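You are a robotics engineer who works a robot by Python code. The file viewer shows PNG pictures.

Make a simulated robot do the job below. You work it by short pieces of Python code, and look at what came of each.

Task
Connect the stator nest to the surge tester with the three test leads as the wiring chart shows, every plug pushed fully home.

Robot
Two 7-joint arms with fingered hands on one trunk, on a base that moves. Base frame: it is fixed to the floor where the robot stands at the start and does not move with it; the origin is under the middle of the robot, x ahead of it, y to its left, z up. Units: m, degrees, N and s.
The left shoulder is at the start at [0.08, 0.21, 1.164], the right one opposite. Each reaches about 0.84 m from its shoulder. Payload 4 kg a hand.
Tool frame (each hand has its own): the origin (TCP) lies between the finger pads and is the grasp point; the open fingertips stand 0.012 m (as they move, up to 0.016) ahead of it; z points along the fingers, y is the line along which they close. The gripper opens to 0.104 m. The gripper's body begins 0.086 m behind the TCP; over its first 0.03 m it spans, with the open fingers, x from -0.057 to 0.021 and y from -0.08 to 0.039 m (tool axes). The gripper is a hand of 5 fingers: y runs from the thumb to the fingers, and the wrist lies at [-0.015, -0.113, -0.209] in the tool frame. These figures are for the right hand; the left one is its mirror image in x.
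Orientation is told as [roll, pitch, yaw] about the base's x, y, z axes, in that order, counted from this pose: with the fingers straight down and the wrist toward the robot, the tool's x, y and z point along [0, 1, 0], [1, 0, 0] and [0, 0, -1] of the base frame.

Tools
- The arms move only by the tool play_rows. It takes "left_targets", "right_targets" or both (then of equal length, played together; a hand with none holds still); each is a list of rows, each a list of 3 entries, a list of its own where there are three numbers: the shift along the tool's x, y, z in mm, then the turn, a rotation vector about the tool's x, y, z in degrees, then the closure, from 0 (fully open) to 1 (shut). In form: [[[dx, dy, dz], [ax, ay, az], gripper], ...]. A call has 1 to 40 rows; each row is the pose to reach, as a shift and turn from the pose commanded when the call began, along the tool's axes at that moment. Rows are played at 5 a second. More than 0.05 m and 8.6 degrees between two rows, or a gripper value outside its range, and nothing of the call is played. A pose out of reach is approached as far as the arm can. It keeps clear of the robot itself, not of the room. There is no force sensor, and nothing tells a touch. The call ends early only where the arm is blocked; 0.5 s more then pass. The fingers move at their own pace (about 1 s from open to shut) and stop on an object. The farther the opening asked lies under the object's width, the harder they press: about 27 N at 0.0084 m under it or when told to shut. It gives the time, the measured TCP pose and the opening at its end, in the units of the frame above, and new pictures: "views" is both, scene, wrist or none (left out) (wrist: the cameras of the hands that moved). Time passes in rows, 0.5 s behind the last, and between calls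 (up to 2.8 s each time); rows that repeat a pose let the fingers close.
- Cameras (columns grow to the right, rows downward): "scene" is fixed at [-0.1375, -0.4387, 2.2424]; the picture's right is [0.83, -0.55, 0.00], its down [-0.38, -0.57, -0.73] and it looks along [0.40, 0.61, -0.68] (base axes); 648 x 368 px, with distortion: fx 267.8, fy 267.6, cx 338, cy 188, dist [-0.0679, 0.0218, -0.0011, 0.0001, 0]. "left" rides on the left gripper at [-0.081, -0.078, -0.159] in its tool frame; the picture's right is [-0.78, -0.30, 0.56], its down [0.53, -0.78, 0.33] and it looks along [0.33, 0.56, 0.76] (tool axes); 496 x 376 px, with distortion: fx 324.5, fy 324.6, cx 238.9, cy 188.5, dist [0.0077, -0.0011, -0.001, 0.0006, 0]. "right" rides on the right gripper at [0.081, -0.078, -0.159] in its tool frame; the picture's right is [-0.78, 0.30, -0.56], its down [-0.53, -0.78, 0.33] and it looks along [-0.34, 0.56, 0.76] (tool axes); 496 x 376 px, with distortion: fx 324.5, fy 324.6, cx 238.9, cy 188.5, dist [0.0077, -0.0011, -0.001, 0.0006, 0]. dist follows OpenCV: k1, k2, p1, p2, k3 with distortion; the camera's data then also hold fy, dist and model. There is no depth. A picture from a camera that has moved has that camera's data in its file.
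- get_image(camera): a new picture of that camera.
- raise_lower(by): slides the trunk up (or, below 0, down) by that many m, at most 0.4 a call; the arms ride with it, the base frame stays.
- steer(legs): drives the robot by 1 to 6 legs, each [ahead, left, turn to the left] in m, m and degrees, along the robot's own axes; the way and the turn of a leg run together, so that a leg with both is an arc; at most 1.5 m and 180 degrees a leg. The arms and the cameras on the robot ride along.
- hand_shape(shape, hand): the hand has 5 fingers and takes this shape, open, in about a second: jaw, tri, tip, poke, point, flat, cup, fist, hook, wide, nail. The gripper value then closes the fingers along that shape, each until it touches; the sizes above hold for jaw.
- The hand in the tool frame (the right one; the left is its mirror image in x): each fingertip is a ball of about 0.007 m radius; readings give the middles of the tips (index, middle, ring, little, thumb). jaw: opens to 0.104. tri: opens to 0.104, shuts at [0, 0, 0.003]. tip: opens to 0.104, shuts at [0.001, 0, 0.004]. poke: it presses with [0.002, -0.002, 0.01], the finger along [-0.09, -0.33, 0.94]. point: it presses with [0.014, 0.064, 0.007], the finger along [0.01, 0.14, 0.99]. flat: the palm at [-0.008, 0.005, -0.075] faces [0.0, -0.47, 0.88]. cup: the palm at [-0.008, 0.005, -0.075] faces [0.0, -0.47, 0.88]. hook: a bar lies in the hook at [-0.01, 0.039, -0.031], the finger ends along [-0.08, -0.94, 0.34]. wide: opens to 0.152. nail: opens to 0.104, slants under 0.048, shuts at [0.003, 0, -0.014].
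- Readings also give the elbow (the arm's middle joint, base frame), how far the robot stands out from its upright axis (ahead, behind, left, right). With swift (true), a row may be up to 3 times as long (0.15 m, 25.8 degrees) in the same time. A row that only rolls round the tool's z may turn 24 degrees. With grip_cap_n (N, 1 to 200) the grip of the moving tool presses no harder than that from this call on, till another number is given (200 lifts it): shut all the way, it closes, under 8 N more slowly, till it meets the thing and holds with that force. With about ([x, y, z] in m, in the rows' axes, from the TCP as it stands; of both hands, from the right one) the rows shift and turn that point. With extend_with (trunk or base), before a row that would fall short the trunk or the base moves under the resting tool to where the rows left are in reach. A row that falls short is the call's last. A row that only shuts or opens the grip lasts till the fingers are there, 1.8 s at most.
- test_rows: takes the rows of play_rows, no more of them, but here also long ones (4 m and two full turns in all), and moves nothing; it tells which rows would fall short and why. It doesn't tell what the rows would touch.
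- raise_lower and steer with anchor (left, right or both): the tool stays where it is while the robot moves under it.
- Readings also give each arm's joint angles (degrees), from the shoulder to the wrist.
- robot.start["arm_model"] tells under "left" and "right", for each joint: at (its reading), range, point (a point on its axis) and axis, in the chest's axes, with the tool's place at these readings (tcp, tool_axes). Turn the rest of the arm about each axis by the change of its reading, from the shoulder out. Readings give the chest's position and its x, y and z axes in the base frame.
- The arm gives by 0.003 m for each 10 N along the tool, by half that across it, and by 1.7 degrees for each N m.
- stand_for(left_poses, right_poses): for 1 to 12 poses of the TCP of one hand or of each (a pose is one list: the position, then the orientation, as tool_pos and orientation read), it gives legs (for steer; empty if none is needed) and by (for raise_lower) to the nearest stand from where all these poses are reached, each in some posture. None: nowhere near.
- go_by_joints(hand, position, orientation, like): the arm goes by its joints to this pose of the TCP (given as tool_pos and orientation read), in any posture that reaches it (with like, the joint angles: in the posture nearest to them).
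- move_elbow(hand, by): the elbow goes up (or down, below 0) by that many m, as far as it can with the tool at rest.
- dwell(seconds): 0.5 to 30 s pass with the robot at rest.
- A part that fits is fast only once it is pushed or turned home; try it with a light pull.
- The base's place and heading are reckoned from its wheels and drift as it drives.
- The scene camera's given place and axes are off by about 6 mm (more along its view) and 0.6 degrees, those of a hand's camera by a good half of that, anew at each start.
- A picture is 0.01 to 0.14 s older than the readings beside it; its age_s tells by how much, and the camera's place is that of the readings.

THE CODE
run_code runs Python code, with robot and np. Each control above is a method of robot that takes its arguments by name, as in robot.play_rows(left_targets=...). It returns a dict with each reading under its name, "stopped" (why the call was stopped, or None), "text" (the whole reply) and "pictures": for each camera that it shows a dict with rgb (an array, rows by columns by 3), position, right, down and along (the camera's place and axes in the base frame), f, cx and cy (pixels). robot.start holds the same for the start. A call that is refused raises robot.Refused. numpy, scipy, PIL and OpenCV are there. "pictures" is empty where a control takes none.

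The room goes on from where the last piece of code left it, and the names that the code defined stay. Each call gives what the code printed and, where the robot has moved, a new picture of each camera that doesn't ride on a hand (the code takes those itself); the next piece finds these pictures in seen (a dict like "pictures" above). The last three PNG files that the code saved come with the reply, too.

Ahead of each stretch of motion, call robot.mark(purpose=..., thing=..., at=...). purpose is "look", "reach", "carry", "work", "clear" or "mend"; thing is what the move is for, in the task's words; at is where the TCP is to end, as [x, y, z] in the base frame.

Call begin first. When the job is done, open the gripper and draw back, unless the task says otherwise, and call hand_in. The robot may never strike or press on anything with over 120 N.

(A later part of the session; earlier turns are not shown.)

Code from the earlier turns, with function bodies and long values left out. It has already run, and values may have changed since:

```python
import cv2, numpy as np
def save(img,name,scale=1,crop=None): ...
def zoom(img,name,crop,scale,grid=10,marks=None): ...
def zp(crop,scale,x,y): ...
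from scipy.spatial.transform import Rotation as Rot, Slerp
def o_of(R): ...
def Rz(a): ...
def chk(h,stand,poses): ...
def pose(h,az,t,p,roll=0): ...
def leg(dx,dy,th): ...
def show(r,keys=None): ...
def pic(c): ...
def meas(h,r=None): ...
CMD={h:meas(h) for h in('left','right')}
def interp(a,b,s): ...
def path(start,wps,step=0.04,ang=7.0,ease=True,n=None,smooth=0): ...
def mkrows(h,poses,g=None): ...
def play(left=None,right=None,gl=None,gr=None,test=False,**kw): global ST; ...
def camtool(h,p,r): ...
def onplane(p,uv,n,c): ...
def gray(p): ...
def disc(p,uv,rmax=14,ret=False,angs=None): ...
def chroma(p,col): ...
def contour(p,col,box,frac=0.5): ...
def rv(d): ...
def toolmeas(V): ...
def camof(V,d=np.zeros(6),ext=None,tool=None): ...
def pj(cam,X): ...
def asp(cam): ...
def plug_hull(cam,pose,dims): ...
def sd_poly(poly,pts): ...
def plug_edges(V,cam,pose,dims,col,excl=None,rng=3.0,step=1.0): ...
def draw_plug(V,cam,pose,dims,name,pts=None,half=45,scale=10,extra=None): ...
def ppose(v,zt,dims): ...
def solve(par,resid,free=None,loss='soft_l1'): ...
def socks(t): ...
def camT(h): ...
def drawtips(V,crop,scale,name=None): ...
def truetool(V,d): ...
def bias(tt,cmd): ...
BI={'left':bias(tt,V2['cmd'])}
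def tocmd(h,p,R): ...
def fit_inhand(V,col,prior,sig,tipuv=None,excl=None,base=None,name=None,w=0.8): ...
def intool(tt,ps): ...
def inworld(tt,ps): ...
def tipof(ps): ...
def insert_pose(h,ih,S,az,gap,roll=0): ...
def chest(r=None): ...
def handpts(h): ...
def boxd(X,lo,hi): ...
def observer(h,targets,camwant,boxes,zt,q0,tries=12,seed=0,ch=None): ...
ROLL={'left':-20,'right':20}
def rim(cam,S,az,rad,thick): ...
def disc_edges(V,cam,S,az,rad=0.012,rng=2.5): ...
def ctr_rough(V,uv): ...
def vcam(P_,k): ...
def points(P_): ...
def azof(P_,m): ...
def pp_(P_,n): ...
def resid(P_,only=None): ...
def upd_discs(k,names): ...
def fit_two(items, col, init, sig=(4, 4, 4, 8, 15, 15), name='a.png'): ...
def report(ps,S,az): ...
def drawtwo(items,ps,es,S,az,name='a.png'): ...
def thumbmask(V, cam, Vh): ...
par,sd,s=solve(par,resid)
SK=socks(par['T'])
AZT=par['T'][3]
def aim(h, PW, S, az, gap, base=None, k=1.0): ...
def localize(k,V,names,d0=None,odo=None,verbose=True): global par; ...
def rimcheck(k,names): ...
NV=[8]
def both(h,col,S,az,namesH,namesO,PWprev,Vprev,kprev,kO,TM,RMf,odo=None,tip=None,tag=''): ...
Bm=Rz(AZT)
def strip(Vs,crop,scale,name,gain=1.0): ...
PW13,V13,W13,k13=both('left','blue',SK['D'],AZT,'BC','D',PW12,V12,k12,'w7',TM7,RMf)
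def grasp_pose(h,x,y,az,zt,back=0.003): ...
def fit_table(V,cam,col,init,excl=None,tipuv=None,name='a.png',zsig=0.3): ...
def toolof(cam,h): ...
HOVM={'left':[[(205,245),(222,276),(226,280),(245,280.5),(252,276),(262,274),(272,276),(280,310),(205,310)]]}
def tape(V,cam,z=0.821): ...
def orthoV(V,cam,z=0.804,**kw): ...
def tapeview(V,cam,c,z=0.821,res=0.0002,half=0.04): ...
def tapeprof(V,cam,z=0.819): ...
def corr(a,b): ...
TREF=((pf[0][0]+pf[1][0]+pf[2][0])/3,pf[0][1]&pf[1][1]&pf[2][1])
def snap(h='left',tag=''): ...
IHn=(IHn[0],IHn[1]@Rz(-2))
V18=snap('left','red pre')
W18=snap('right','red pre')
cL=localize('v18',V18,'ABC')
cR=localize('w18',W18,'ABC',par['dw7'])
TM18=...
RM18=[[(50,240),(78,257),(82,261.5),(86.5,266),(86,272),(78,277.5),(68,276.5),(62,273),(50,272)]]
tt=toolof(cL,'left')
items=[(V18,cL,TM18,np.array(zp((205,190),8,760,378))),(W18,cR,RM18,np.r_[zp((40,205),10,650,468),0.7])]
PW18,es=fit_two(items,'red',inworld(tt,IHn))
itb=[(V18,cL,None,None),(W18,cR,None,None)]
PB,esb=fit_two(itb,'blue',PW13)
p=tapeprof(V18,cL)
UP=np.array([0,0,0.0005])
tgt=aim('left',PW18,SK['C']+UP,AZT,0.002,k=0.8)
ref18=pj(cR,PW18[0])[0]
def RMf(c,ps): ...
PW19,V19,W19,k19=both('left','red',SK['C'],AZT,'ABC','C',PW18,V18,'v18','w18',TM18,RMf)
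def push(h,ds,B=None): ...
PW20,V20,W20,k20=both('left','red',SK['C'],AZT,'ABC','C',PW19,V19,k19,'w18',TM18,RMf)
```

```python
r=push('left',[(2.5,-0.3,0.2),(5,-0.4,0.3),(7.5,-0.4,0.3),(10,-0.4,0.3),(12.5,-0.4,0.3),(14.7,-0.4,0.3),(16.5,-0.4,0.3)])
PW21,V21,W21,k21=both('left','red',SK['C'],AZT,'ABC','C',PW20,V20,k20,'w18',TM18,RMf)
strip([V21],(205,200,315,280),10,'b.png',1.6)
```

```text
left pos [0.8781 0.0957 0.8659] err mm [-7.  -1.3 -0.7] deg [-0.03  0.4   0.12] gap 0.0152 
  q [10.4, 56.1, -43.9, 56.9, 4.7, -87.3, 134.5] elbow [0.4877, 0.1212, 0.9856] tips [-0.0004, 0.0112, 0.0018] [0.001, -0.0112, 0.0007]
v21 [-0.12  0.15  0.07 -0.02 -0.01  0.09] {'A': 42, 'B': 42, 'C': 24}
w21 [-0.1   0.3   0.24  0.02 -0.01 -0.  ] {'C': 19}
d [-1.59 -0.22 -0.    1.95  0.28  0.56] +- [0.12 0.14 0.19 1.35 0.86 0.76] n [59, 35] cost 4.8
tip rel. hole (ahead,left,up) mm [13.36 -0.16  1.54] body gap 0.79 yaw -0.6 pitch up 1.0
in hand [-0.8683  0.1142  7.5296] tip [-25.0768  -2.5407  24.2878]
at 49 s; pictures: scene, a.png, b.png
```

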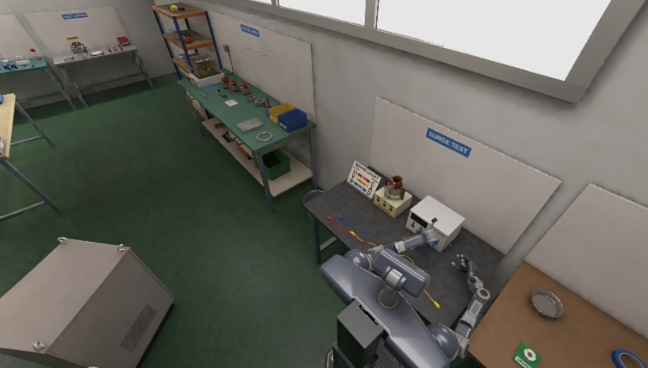

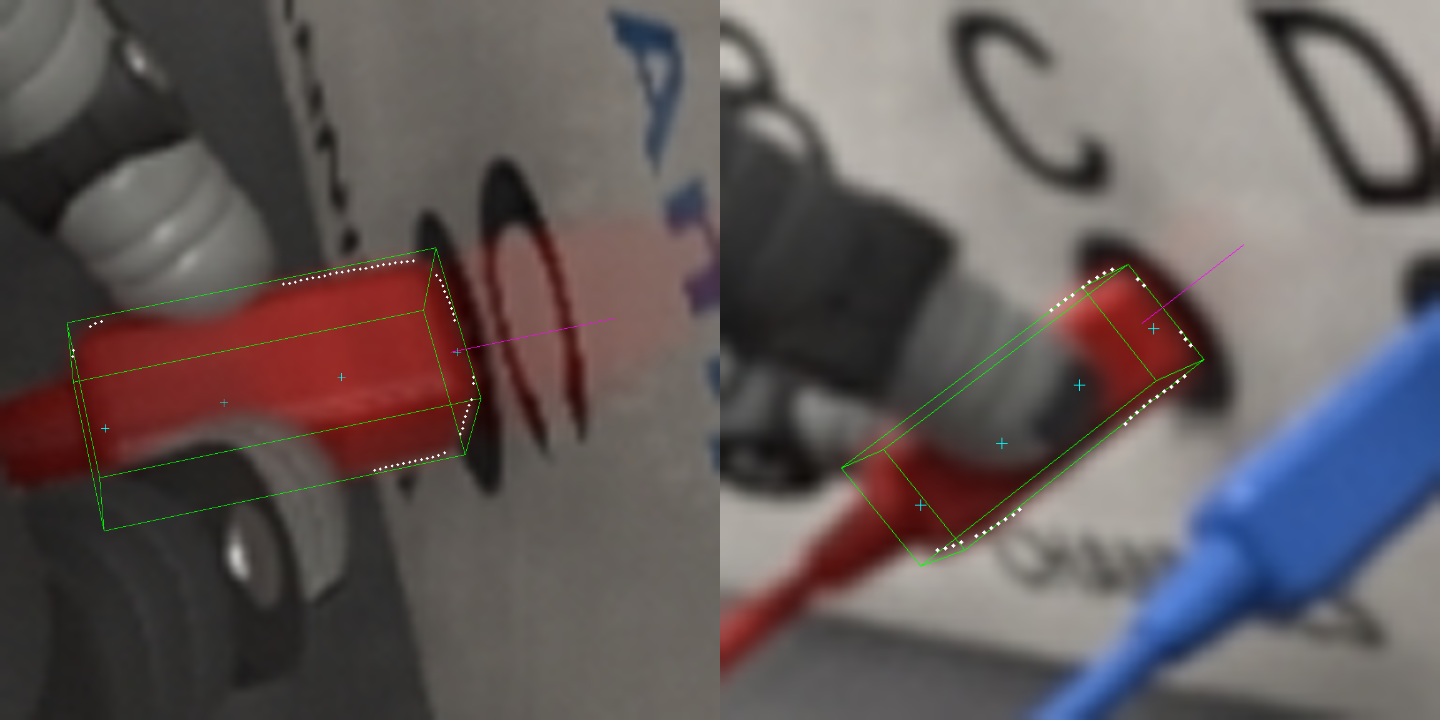

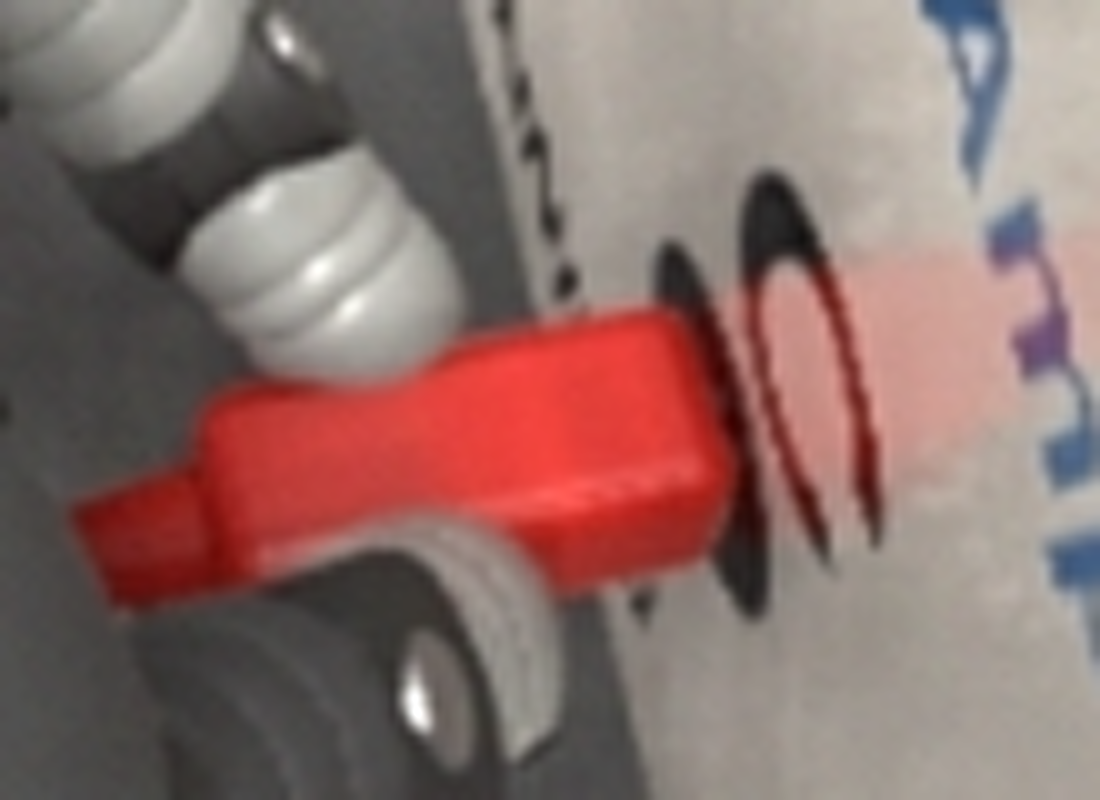

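```python
r=push('left',[(1.2,0,0),(2.2,0,0),(2.2,0,0),(-2,0,0),(-6,0,-0.2),(-9,0,-0.3)])
PW22,V22,W22,k22=both('left','red',SK['C'],AZT,'ABC','C',PW21,V21,k21,'w18',TM18,RMf)
print(bias(toolof(vcam(par,k22),'left'),CMD['left'])[0],bias(toolof(vcam(par,k19),'left'),V19['cmd'])[0])
```

```text
left pos [0.8773 0.0964 0.8657] err mm [ 1.1  0.6 -0.6] deg [-0.01 -0.17  0.13] gap 0.0148 
  q [11.7, 55.7, -45.7, 59.2, 5.3, -87.8, 135.5] elbow [0.486, 0.1284, 0.9848] tips [-0.0014, 0.0121, 0.003] [0.001, -0.0112, 0.0007]
v22 [-0.3  -0.71 -0.04  0.   -0.02 -0.03] {'A': 42, 'B': 42, 'C': 25}
w22 [-0.08 -0.02 -0.37 -0.02 -0.01  0.  ] {'C': 20}
d [ 0.56  0.3  -0.14 -0.17 -0.01  0.79] +- [0.12 0.14 0.18 1.27 0.84 0.82] n [59, 36] cost 2.9
tip rel. hole (ahead,left,up) mm [13.22 -0.1   1.37] body gap 0.93 yaw 0.1 pitch up 1.4
in hand [-1.2832  0.3749  7.9624] tip [-25.5355  -1.8742  24.7166]
[ 0.0008 -0.0003 -0.0006] [-0.0001 -0.0004 -0.0012]
at 50 s; pictures: scene, a.png
```

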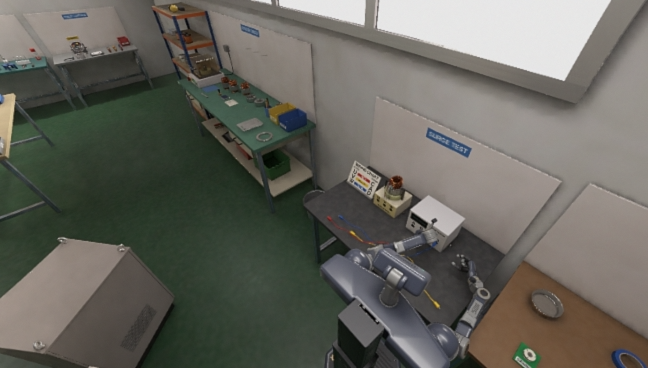

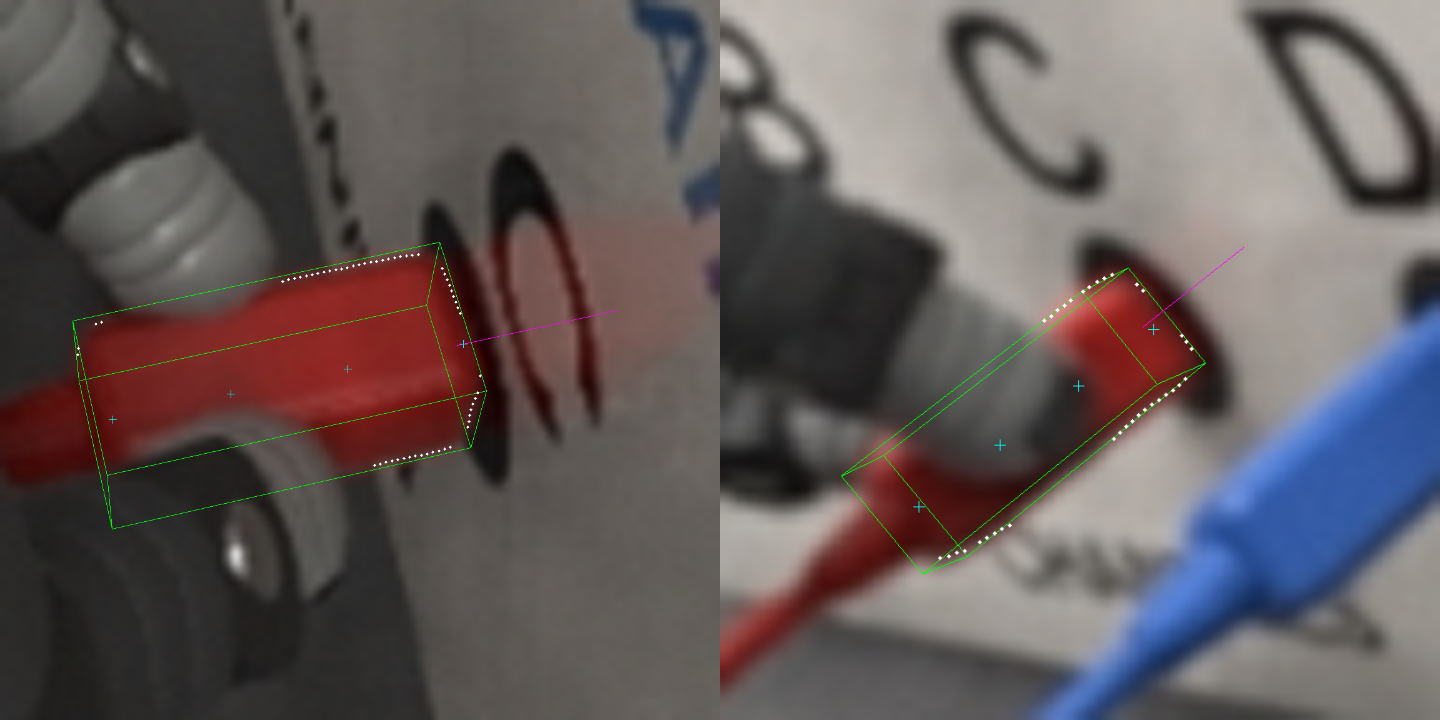

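```python
robot.mark(purpose='clear',thing='red test lead plug',at=[0.855,0.087,0.91])
c=CMD['left']; c=(c[0]+Bm@[0.001,0,0],c[1]); up=(c[0]+Bm@[-0.02,-0.008,0.045],c[1])
py=[0.641,-0.223,-91]
g=grasp_pose('left',*py,par['zt'][0]/1000)
hov=(g[0]+[0,0,0.047],g[1]); mid=interp(up,hov,0.5)
pp=path(c,[up,(mid[0]*[1,1,0]+[-0.035,0.02,0.94],mid[1]),(hov[0]+[0,0.01,0.03],interp(up,hov,0.97)[1]),hov],step=0.032,ang=7,smooth=8)
print(len(pp)); r=play(left=pp,gl=0.62,test=True)
if 'every row' in r['text']:
    r=play(left=[c],gl=0.62)
    robot.mark(purpose='reach',thing='yellow test lead plug',at=[float(x) for x in g[0]])
    r=play(left=pp,gl=0.62)
    V23=snap('left','yel hover'); W23=snap('right','yel hover'); save(V23['rgb'],'l.png',2); zoom(W23['rgb'],'r.png',(0,190,220,376),5,20)
    zoom(pic('scene')['rgb'],'c.png',(300,180,450,290),7)
```

```text
18
every row is in reach
left fingertips at the last pose, as now bent (base frame): [[0.652, -0.22, 0.856], [0.639, -0.176, 0.901], [0.636, -0.159, 0.896], [0.636, -0.146, 0.893], [0.629, -0.217, 0.857]]
left pos [0.8762 0.096  0.8647] err mm [-1.   0.  -1.6] deg [-0.05  0.01  0.16] gap 0.0227 
  q [11.7, 55.7, -45.7, 59.0, 5.4, -87.7, 135.3] elbow [0.4847, 0.1259, 0.9823] tips [-0.0007, 0.0152, 0.003] [0.001, -0.0141, 0.0012]
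left pos [ 0.6412 -0.2177  0.8573] err mm [ 0.1  0.3 -1.6] deg [ 0.2  0.1 -0.1] gap 0.0404 
  q [32.8, 33.6, -84.8, 107.7, 20.9, -59.7, 68.2] elbow [0.3752, 0.1578, 0.9138] tips [0.0, 0.0266, 0.004] [-0.0001, -0.0269, 0.0033]
at 55 s; pictures: scene, l.png, r.png, c.png
```

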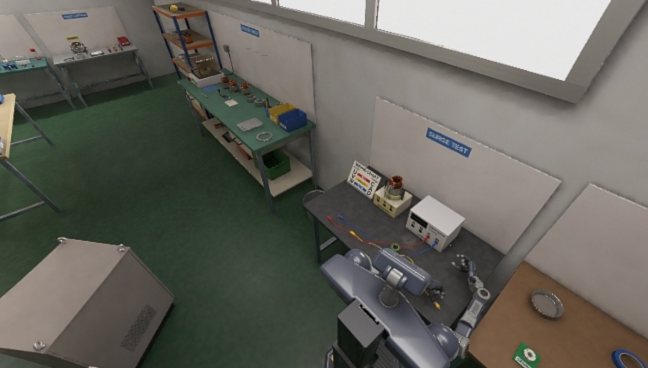

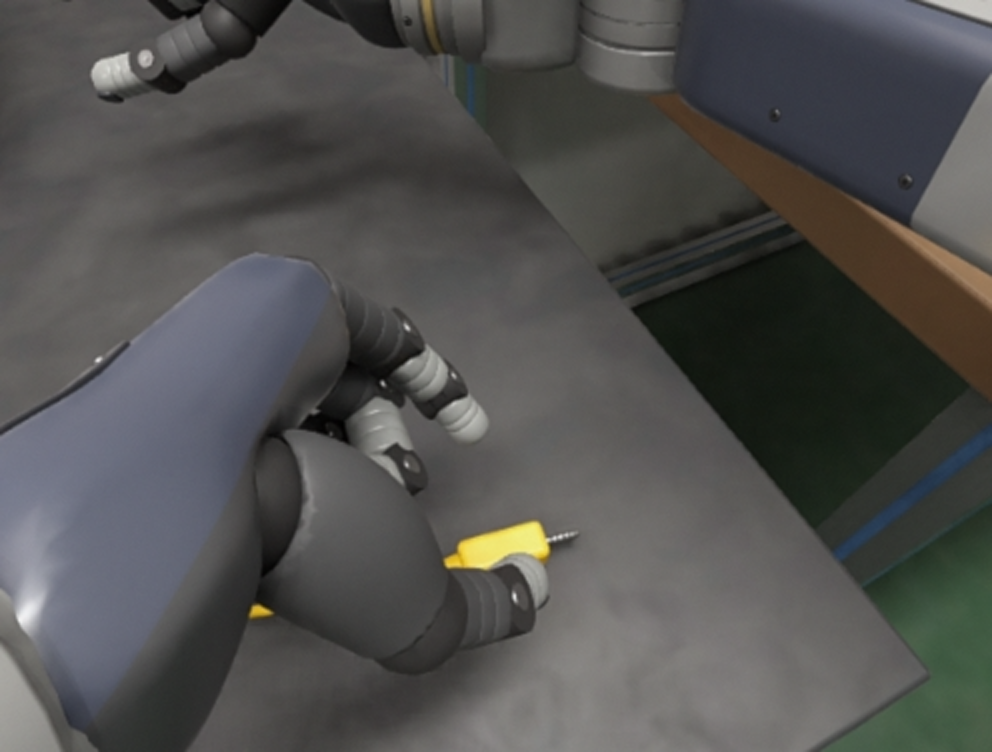

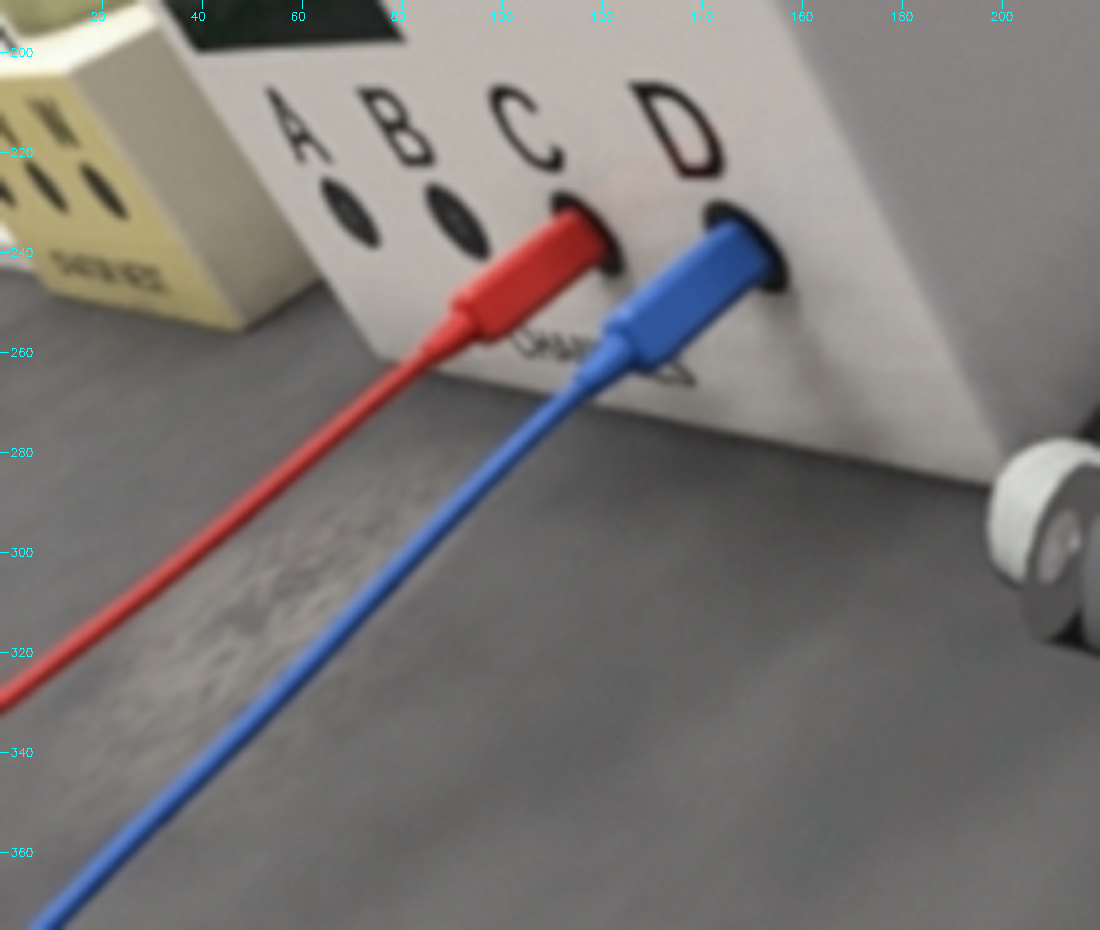

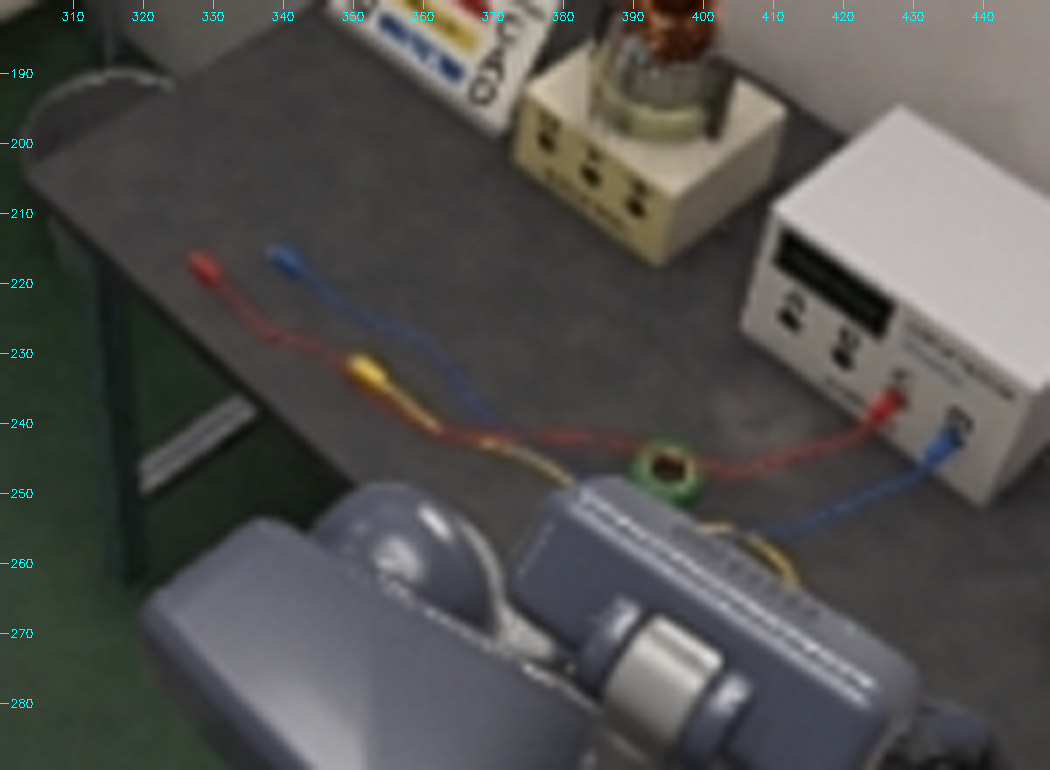

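```python
cR=localize('w23',W23,'AB',par['dw18'])
def seated(S,az,gap=0.0007,roll=0): return S+[0,0,0.0005]-Rz(az)@[par['dim'][0]/2000+gap,0,0],Rz(az)@Rot.from_euler('x',roll,degrees=True).as_matrix()
for k,col in(('C','red'),('D','blue')):
    it=[(W23,cR,None,None)]; ps,es=fit_two(it,col,seated(SK[k],AZT,roll=-22),sig=(3,.1,.6,8,1.5,.5)); report(ps,SK[k],AZT)
cam=camof(V23); pr=fit_table(V23,cam,'yellow',py,HOVM['left'],np.array([289.5,266.8])); print(bias(V23['tm'],V23['cmd'])[0])
```

```text
w23 [ 0.62 -0.19  0.23  0.04 -0.01 -0.08] {'A': 41, 'B': 42}
d [ 0.14 -0.   -0.25 -3.04 -0.36 -0.01] +- [0.35 0.1  0.09 1.14 0.58 0.5 ] n [78] cost 1.5
tip rel. hole (ahead,left,up) mm [13.59 -0.03  0.44] body gap 0.56 yaw 0.1 pitch up 0.3
d [ 0.5  -0.   -0.27  1.95 -0.96 -0.  ] +- [0.31 0.1  0.08 1.   0.51 0.5 ] n [85] cost 1.1
tip rel. hole (ahead,left,up) mm [13.96  0.07  0.71] body gap 0.20 yaw 0.3 pitch up 0.9
d [ 0.93 -1.93 -0.    0.01  0.04 -1.66] +- [0.16 0.14 0.3  0.3  0.3  0.55] n [65] cost 4.4
plug [  0.6391  -0.2239 -92.6561] z 0.8083
[ 0.0003  0.0004 -0.0019]
at 55 s; pictures: a.png
```

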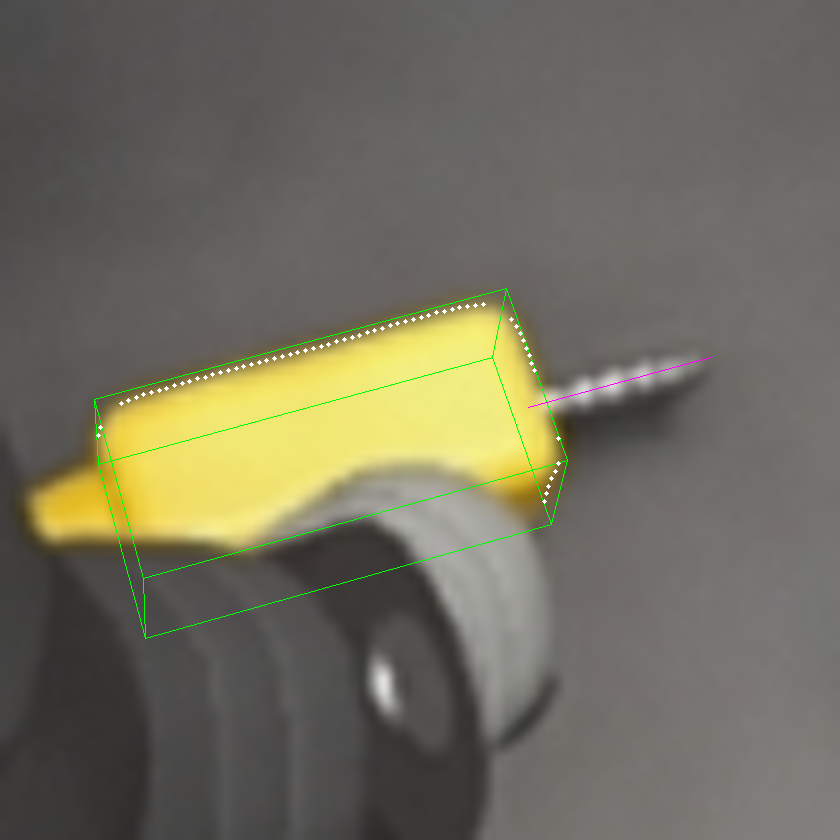

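```python
BI['left']=(np.array([-0.0003,0.0007,0.0006]),rv([0.1,0.1,-0.1]))
g=grasp_pose('left',pr[0],pr[1],pr[2],par['zt'][0]/1000,back=0.002); gc=tocmd('left',*g); print(gc[0])
r=play(left=path(CMD['left'],[gc],step=0.015),gl=0.62)
V24=snap('left','yel down'); _=drawtips(V24,(200,180,310,315),7,'b.png')
cam=camof(V24); pr2=fit_table(V24,cam,'yellow',pr); print(V24['tm'][0],intool(V24['tm'],(np.r_[pr2[:2],0.8083],Rz(pr2[2])))[0])
```

```text
[ 0.6395 -0.2206  0.8113]
left pos [ 0.6387 -0.2197  0.812 ] err mm [-0.8  0.9  0.7] deg [-0.1   0.01  0.16] gap 0.0403 
  q [38.2, 28.9, -90.7, 102.1, 19.3, -51.2, 63.3] elbow [0.3529, 0.1524, 0.9032] tips [0.0, 0.0266, 0.004] [-0.0009, -0.0277, 0.0027]
d [ 0.39 -1.55  0.07 -0.05  0.04  0.24] +- [0.13 0.14 0.29 0.3  0.31 0.34] n [136] cost 4.0
plug [  0.6375  -0.2242 -92.4132] z 0.8084
[ 0.638  -0.22    0.8113] [-0.0016 -0.0004  0.005 ]
at 57 s; pictures: scene, b.png, a.png
```

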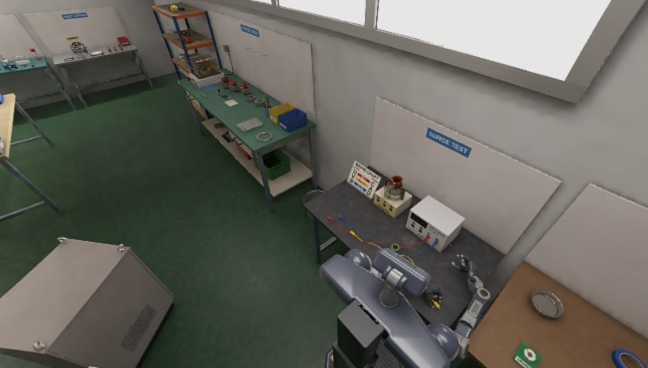

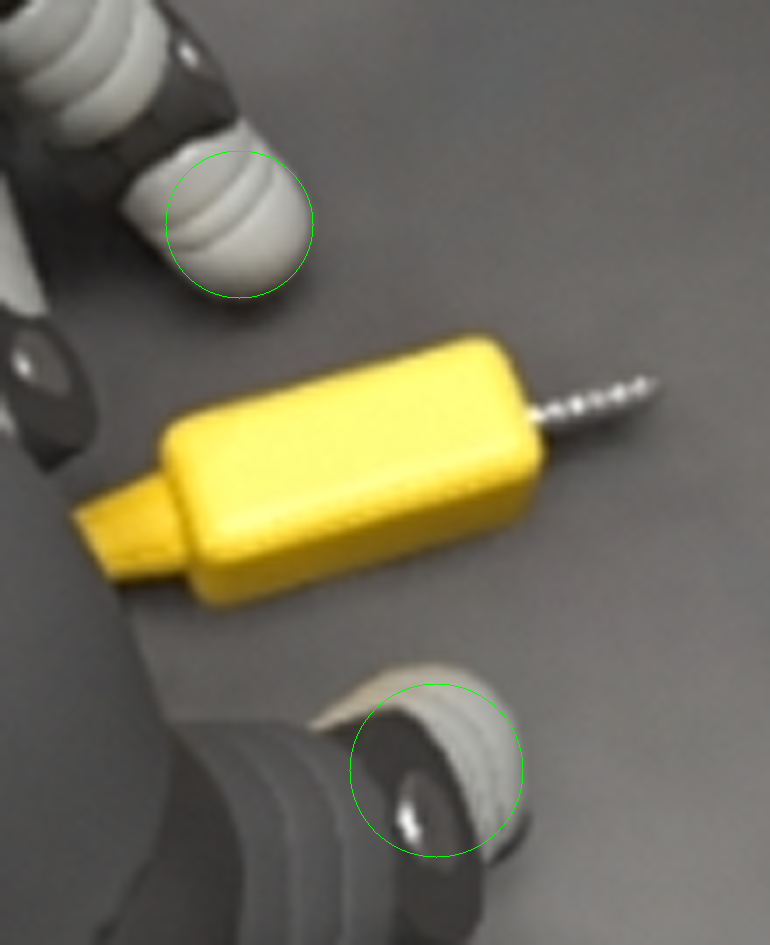

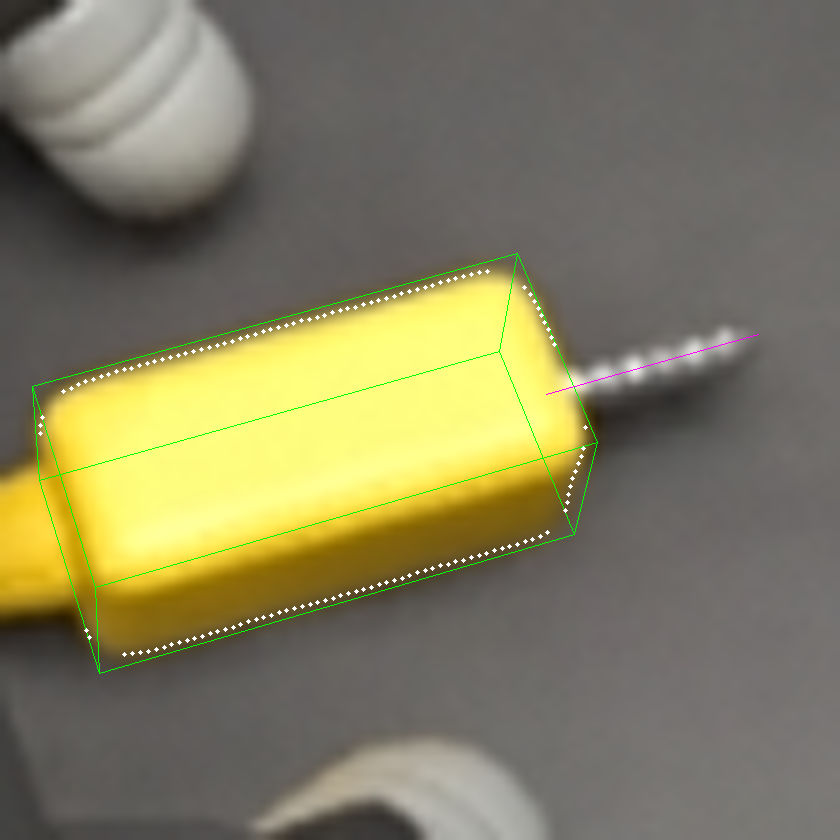

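```python
c=CMD['left']
r=play(left=[c,c],gl=[0.75,1.0])
V25=snap('left','yel grip'); _=drawtips(V25,(200,190,310,295),8,'a.png'); print(V25['tm'][0])
IHn=intool(V25['tm'],(np.r_[pr2[:2],0.8083],Rz(pr2[2])))
IHn=(IHn[0]+[0.0005,0,0.0007],IHn[1]@Rz(-3.5)); print(IHn[0])
BI['left']=(np.array([-0.0005,0.0,-0.002]),rv([0,0.07,-0.1]))
pre=insert_pose('left',IHn,SK['A'],AZT,0.022,ROLL['left']); pc=tocmd('left',*pre); c0=CMD['left']
pp=path(c0,[(c0[0]+[0.005,0.025,0.09],interp(c0,pc,0.06)[1]),(np.array([0.68,-0.07,0.97]),interp(c0,pc,0.25)[1]),(np.array([0.785,0.185,0.975]),interp(c0,pc,0.85)[1]),(pc[0]+[-0.010,0,0.055],pc[1]),pc],step=0.032,ang=6.5,smooth=10)
print(len(pp),np.round([p[0] for p in pp],3)); _=play(left=pp,test=True)
```

```text
left pos [ 0.6385 -0.22    0.8112] err mm [-1.   0.6 -0.1] deg [-0.1   0.01  0.16] gap 0.0244 
  q [37.9, 28.9, -90.6, 102.0, 19.2, -51.1, 63.4] elbow [0.3501, 0.1523, 0.9012] tips [-0.0004, 0.019, 0.0039] [-0.0009, -0.0214, 0.0036]
[ 0.6382 -0.2202  0.8111]
[-0.0011 -0.0005  0.0053]
23 [[ 0.64  -0.216  0.826]
 [ 0.642 -0.208  0.856]
 [ 0.644 -0.199  0.885]
 [ 0.649 -0.18   0.909]
 [ 0.656 -0.154  0.924]
 [ 0.664 -0.128  0.938]
 [ 0.671 -0.102  0.953]
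 [ 0.679 -0.075  0.965]
 [ 0.689 -0.049  0.97 ]
 [ 0.699 -0.023  0.971]
 [ 0.71   0.002  0.971]
 [ 0.72   0.027  0.972]
 [ 0.731  0.053  0.972]
 [ 0.741  0.078  0.973]
 [ 0.751  0.103  0.973]
 [ 0.762  0.129  0.974]
 [ 0.772  0.154  0.974]
 [ 0.783  0.177  0.971]
 [ 0.795  0.193  0.957]
 [ 0.808  0.203  0.936]
 [ 0.819  0.209  0.91 ]
 [ 0.826  0.21   0.88 ]
 [ 0.828  0.21   0.865]]
every row is in reach
left fingertips at the last pose, as now bent (base frame): [[0.826, 0.228, 0.854], [0.792, 0.212, 0.897], [0.775, 0.204, 0.896], [0.763, 0.201, 0.895], [0.834, 0.191, 0.869]]
at 58 s; pictures: scene, a.png
```

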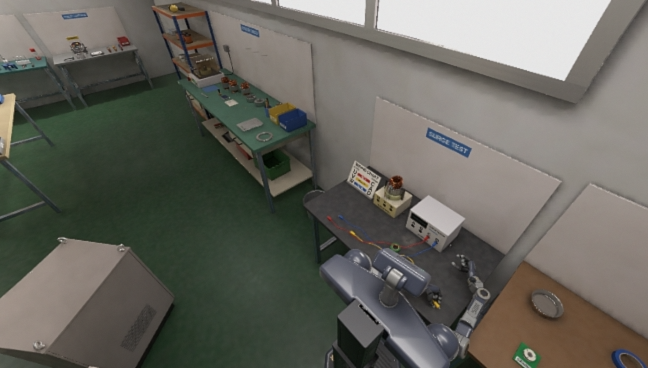

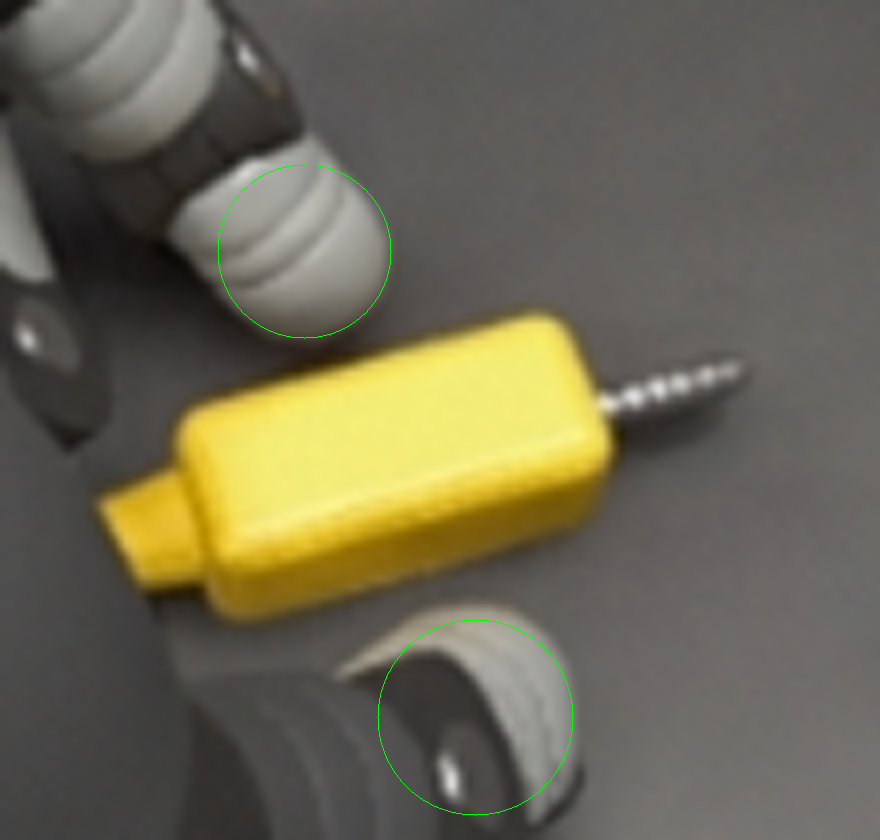

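```python
p=pic('left'); zoom(p['rgb'],'b.png',(200,190,310,295),6)
r=play(left=[c,c],gl=1.0); print(r['time_s'])
V25=snap('left','yel grip'); _=drawtips(V25,(200,190,310,295),8,'a.png'); print(V25['tm'][0])
```

```text
left pos [ 0.6383 -0.22    0.8108] err mm [-1.2  0.6 -0.5] deg [-0.1   0.11  0.16] gap 0.0075 
  q [37.9, 28.9, -90.6, 102.0, 19.3, -51.1, 63.4] elbow [0.3501, 0.1523, 0.9012] tips [-0.0014, 0.0097, 0.0042] [-0.0021, -0.0142, 0.003]
58.5
[ 0.6379 -0.2202  0.8106]
at 58 s; pictures: scene, b.png, a.png
```

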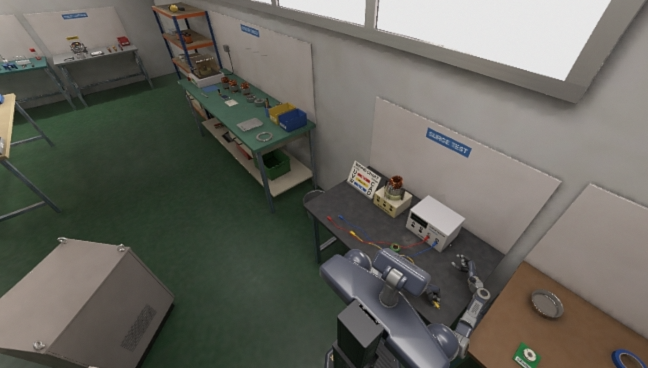

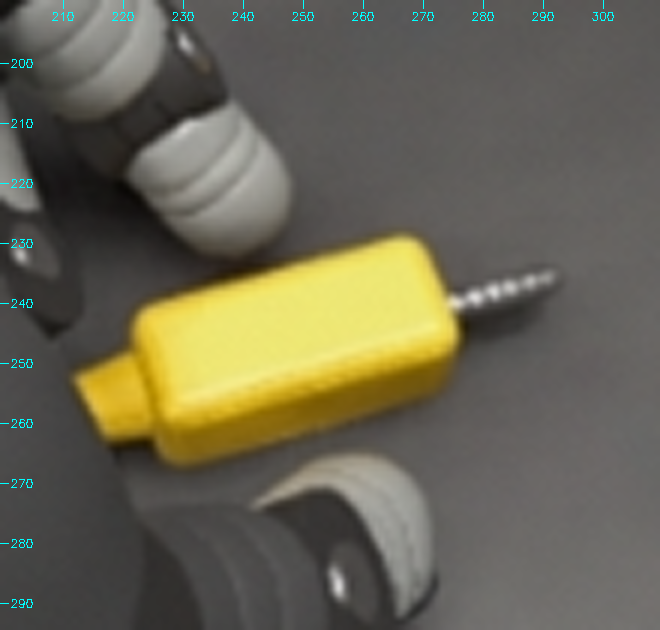

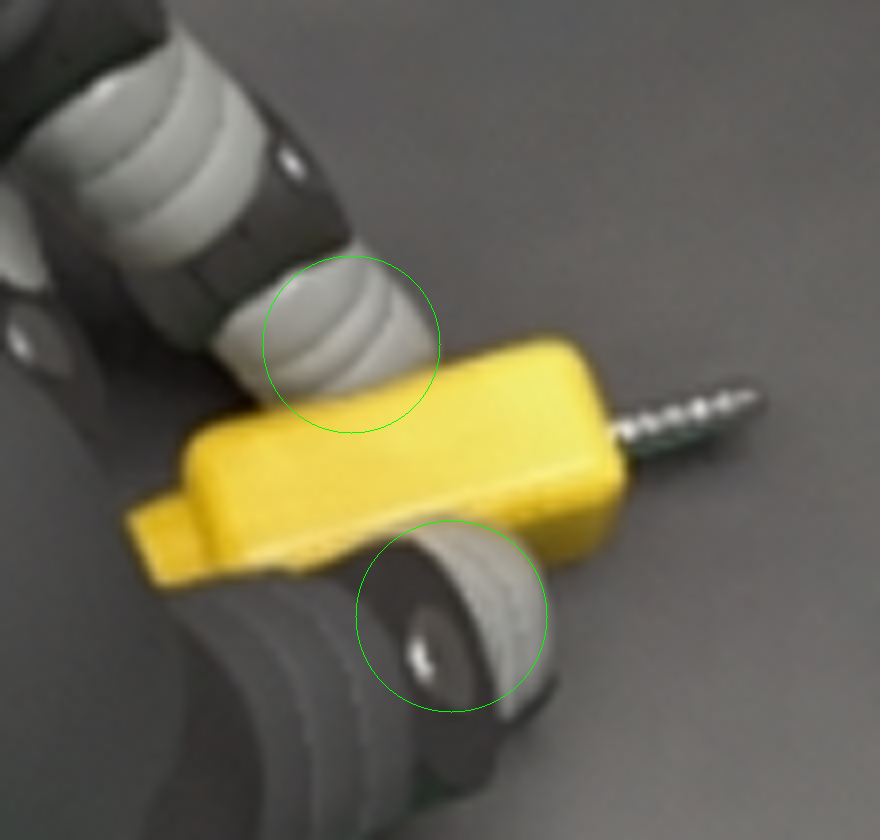

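```python
robot.mark(purpose='carry',thing='yellow test lead plug to tester socket A',at=[float(x) for x in pre[0]])
r=play(left=pp[:19],gl=1.0)
V26=snap('left','yel high'); W26=snap('right','yel high'); save(V26['rgb'],'l.png',2); zoom(W26['rgb'],'r.png',(0,100,220,376),4,20)
zoom(pic('scene')['rgb'],'c.png',(300,180,450,290),7)
```

```text
left pos [0.7955 0.1924 0.9563] err mm [ 0.1 -0.1 -1.2] deg [ 0.04  0.28 -0.05] gap 0.0058 
  q [38.2, 54.2, -48.7, 88.1, 16.2, -95.6, 113.4] elbow [0.4168, 0.2106, 0.9771] tips [-0.0016, 0.0092, 0.0047] [-0.0021, -0.0142, 0.003]
at 63 s; pictures: scene, l.png, r.png, c.png
```

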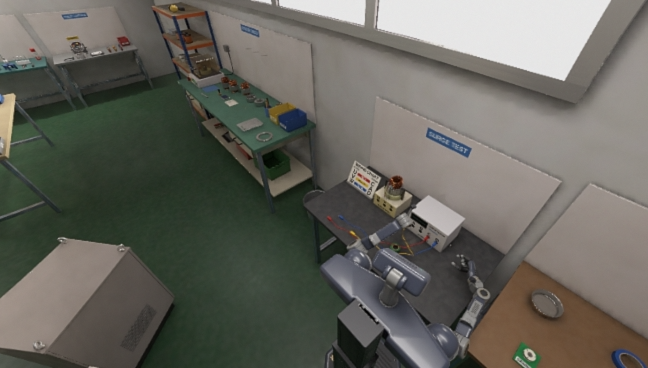

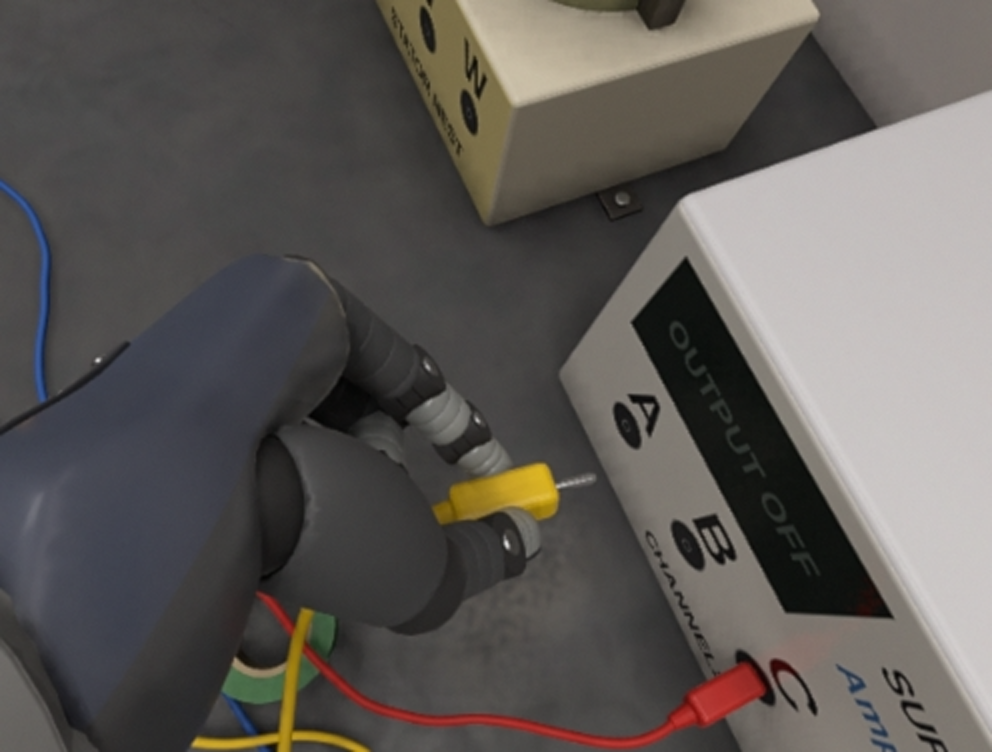

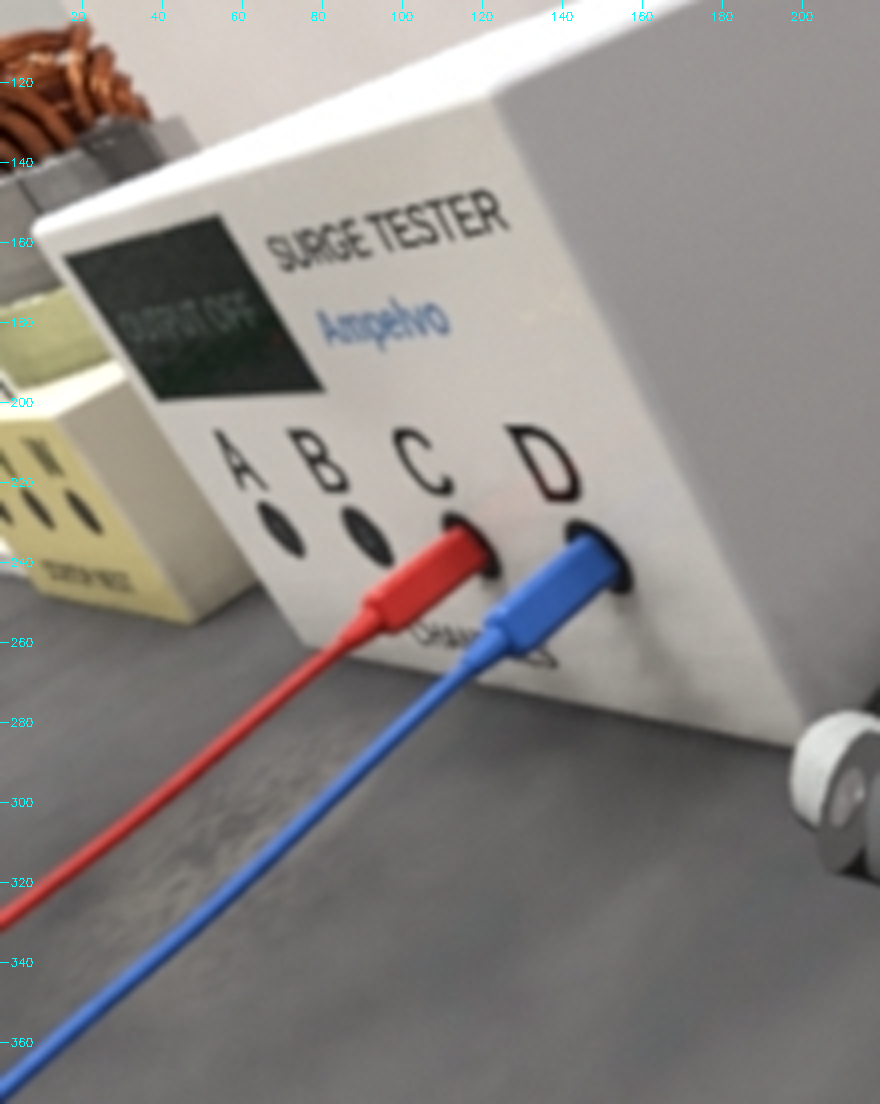

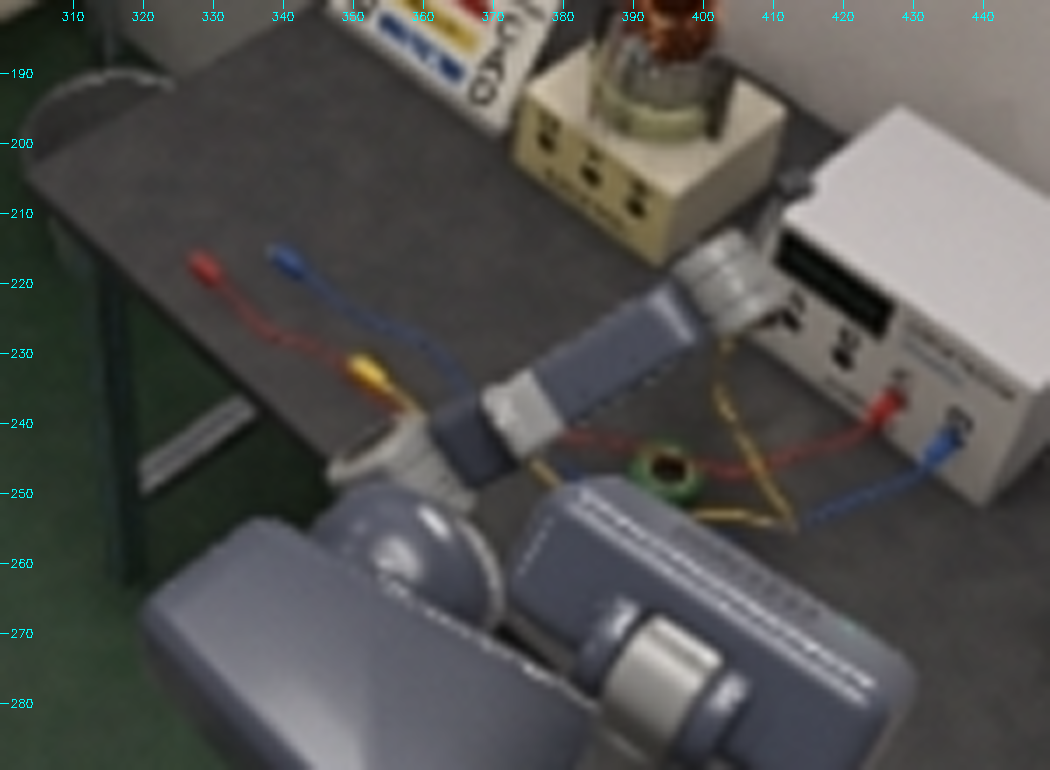

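```python
r=play(left=path(CMD['left'],[(pc[0]+[-0.008,-0.002,0.045],pc[1]),pc],step=0.025,ang=6,smooth=10),gl=1.0)
V27=snap('left','yel pre'); W27=snap('right','yel pre')
cL=localize('v27',V27,'AB'); cR=localize('w27',W27,'AB',par['dw18'])
zoom(V27['rgb'],'a.png',(205,190,350,290),8); zoom(W27['rgb'],'b.png',(0,205,105,295),12); save(V27['rgb'],'l.png',2)
```

```text
left pos [0.8285 0.21   0.8639] err mm [ 0.  -0.2 -0.9] deg [0.09 0.   0.11] gap 0.0058 
  q [32.1, 50.2, -49.9, 71.3, 8.7, -85.0, 124.7] elbow [0.426, 0.1889, 0.9651] tips [-0.0016, 0.0092, 0.0047] [-0.0031, -0.0146, 0.0029]
v27 [-0.93 -0.32 -0.32 -0.    0.   -0.01] {'A': 42, 'B': 42}
w27 [ 0.59 -0.11  0.25  0.02 -0.01 -0.06] {'A': 42, 'B': 42}
at 65 s; pictures: scene, a.png, b.png, l.png
```

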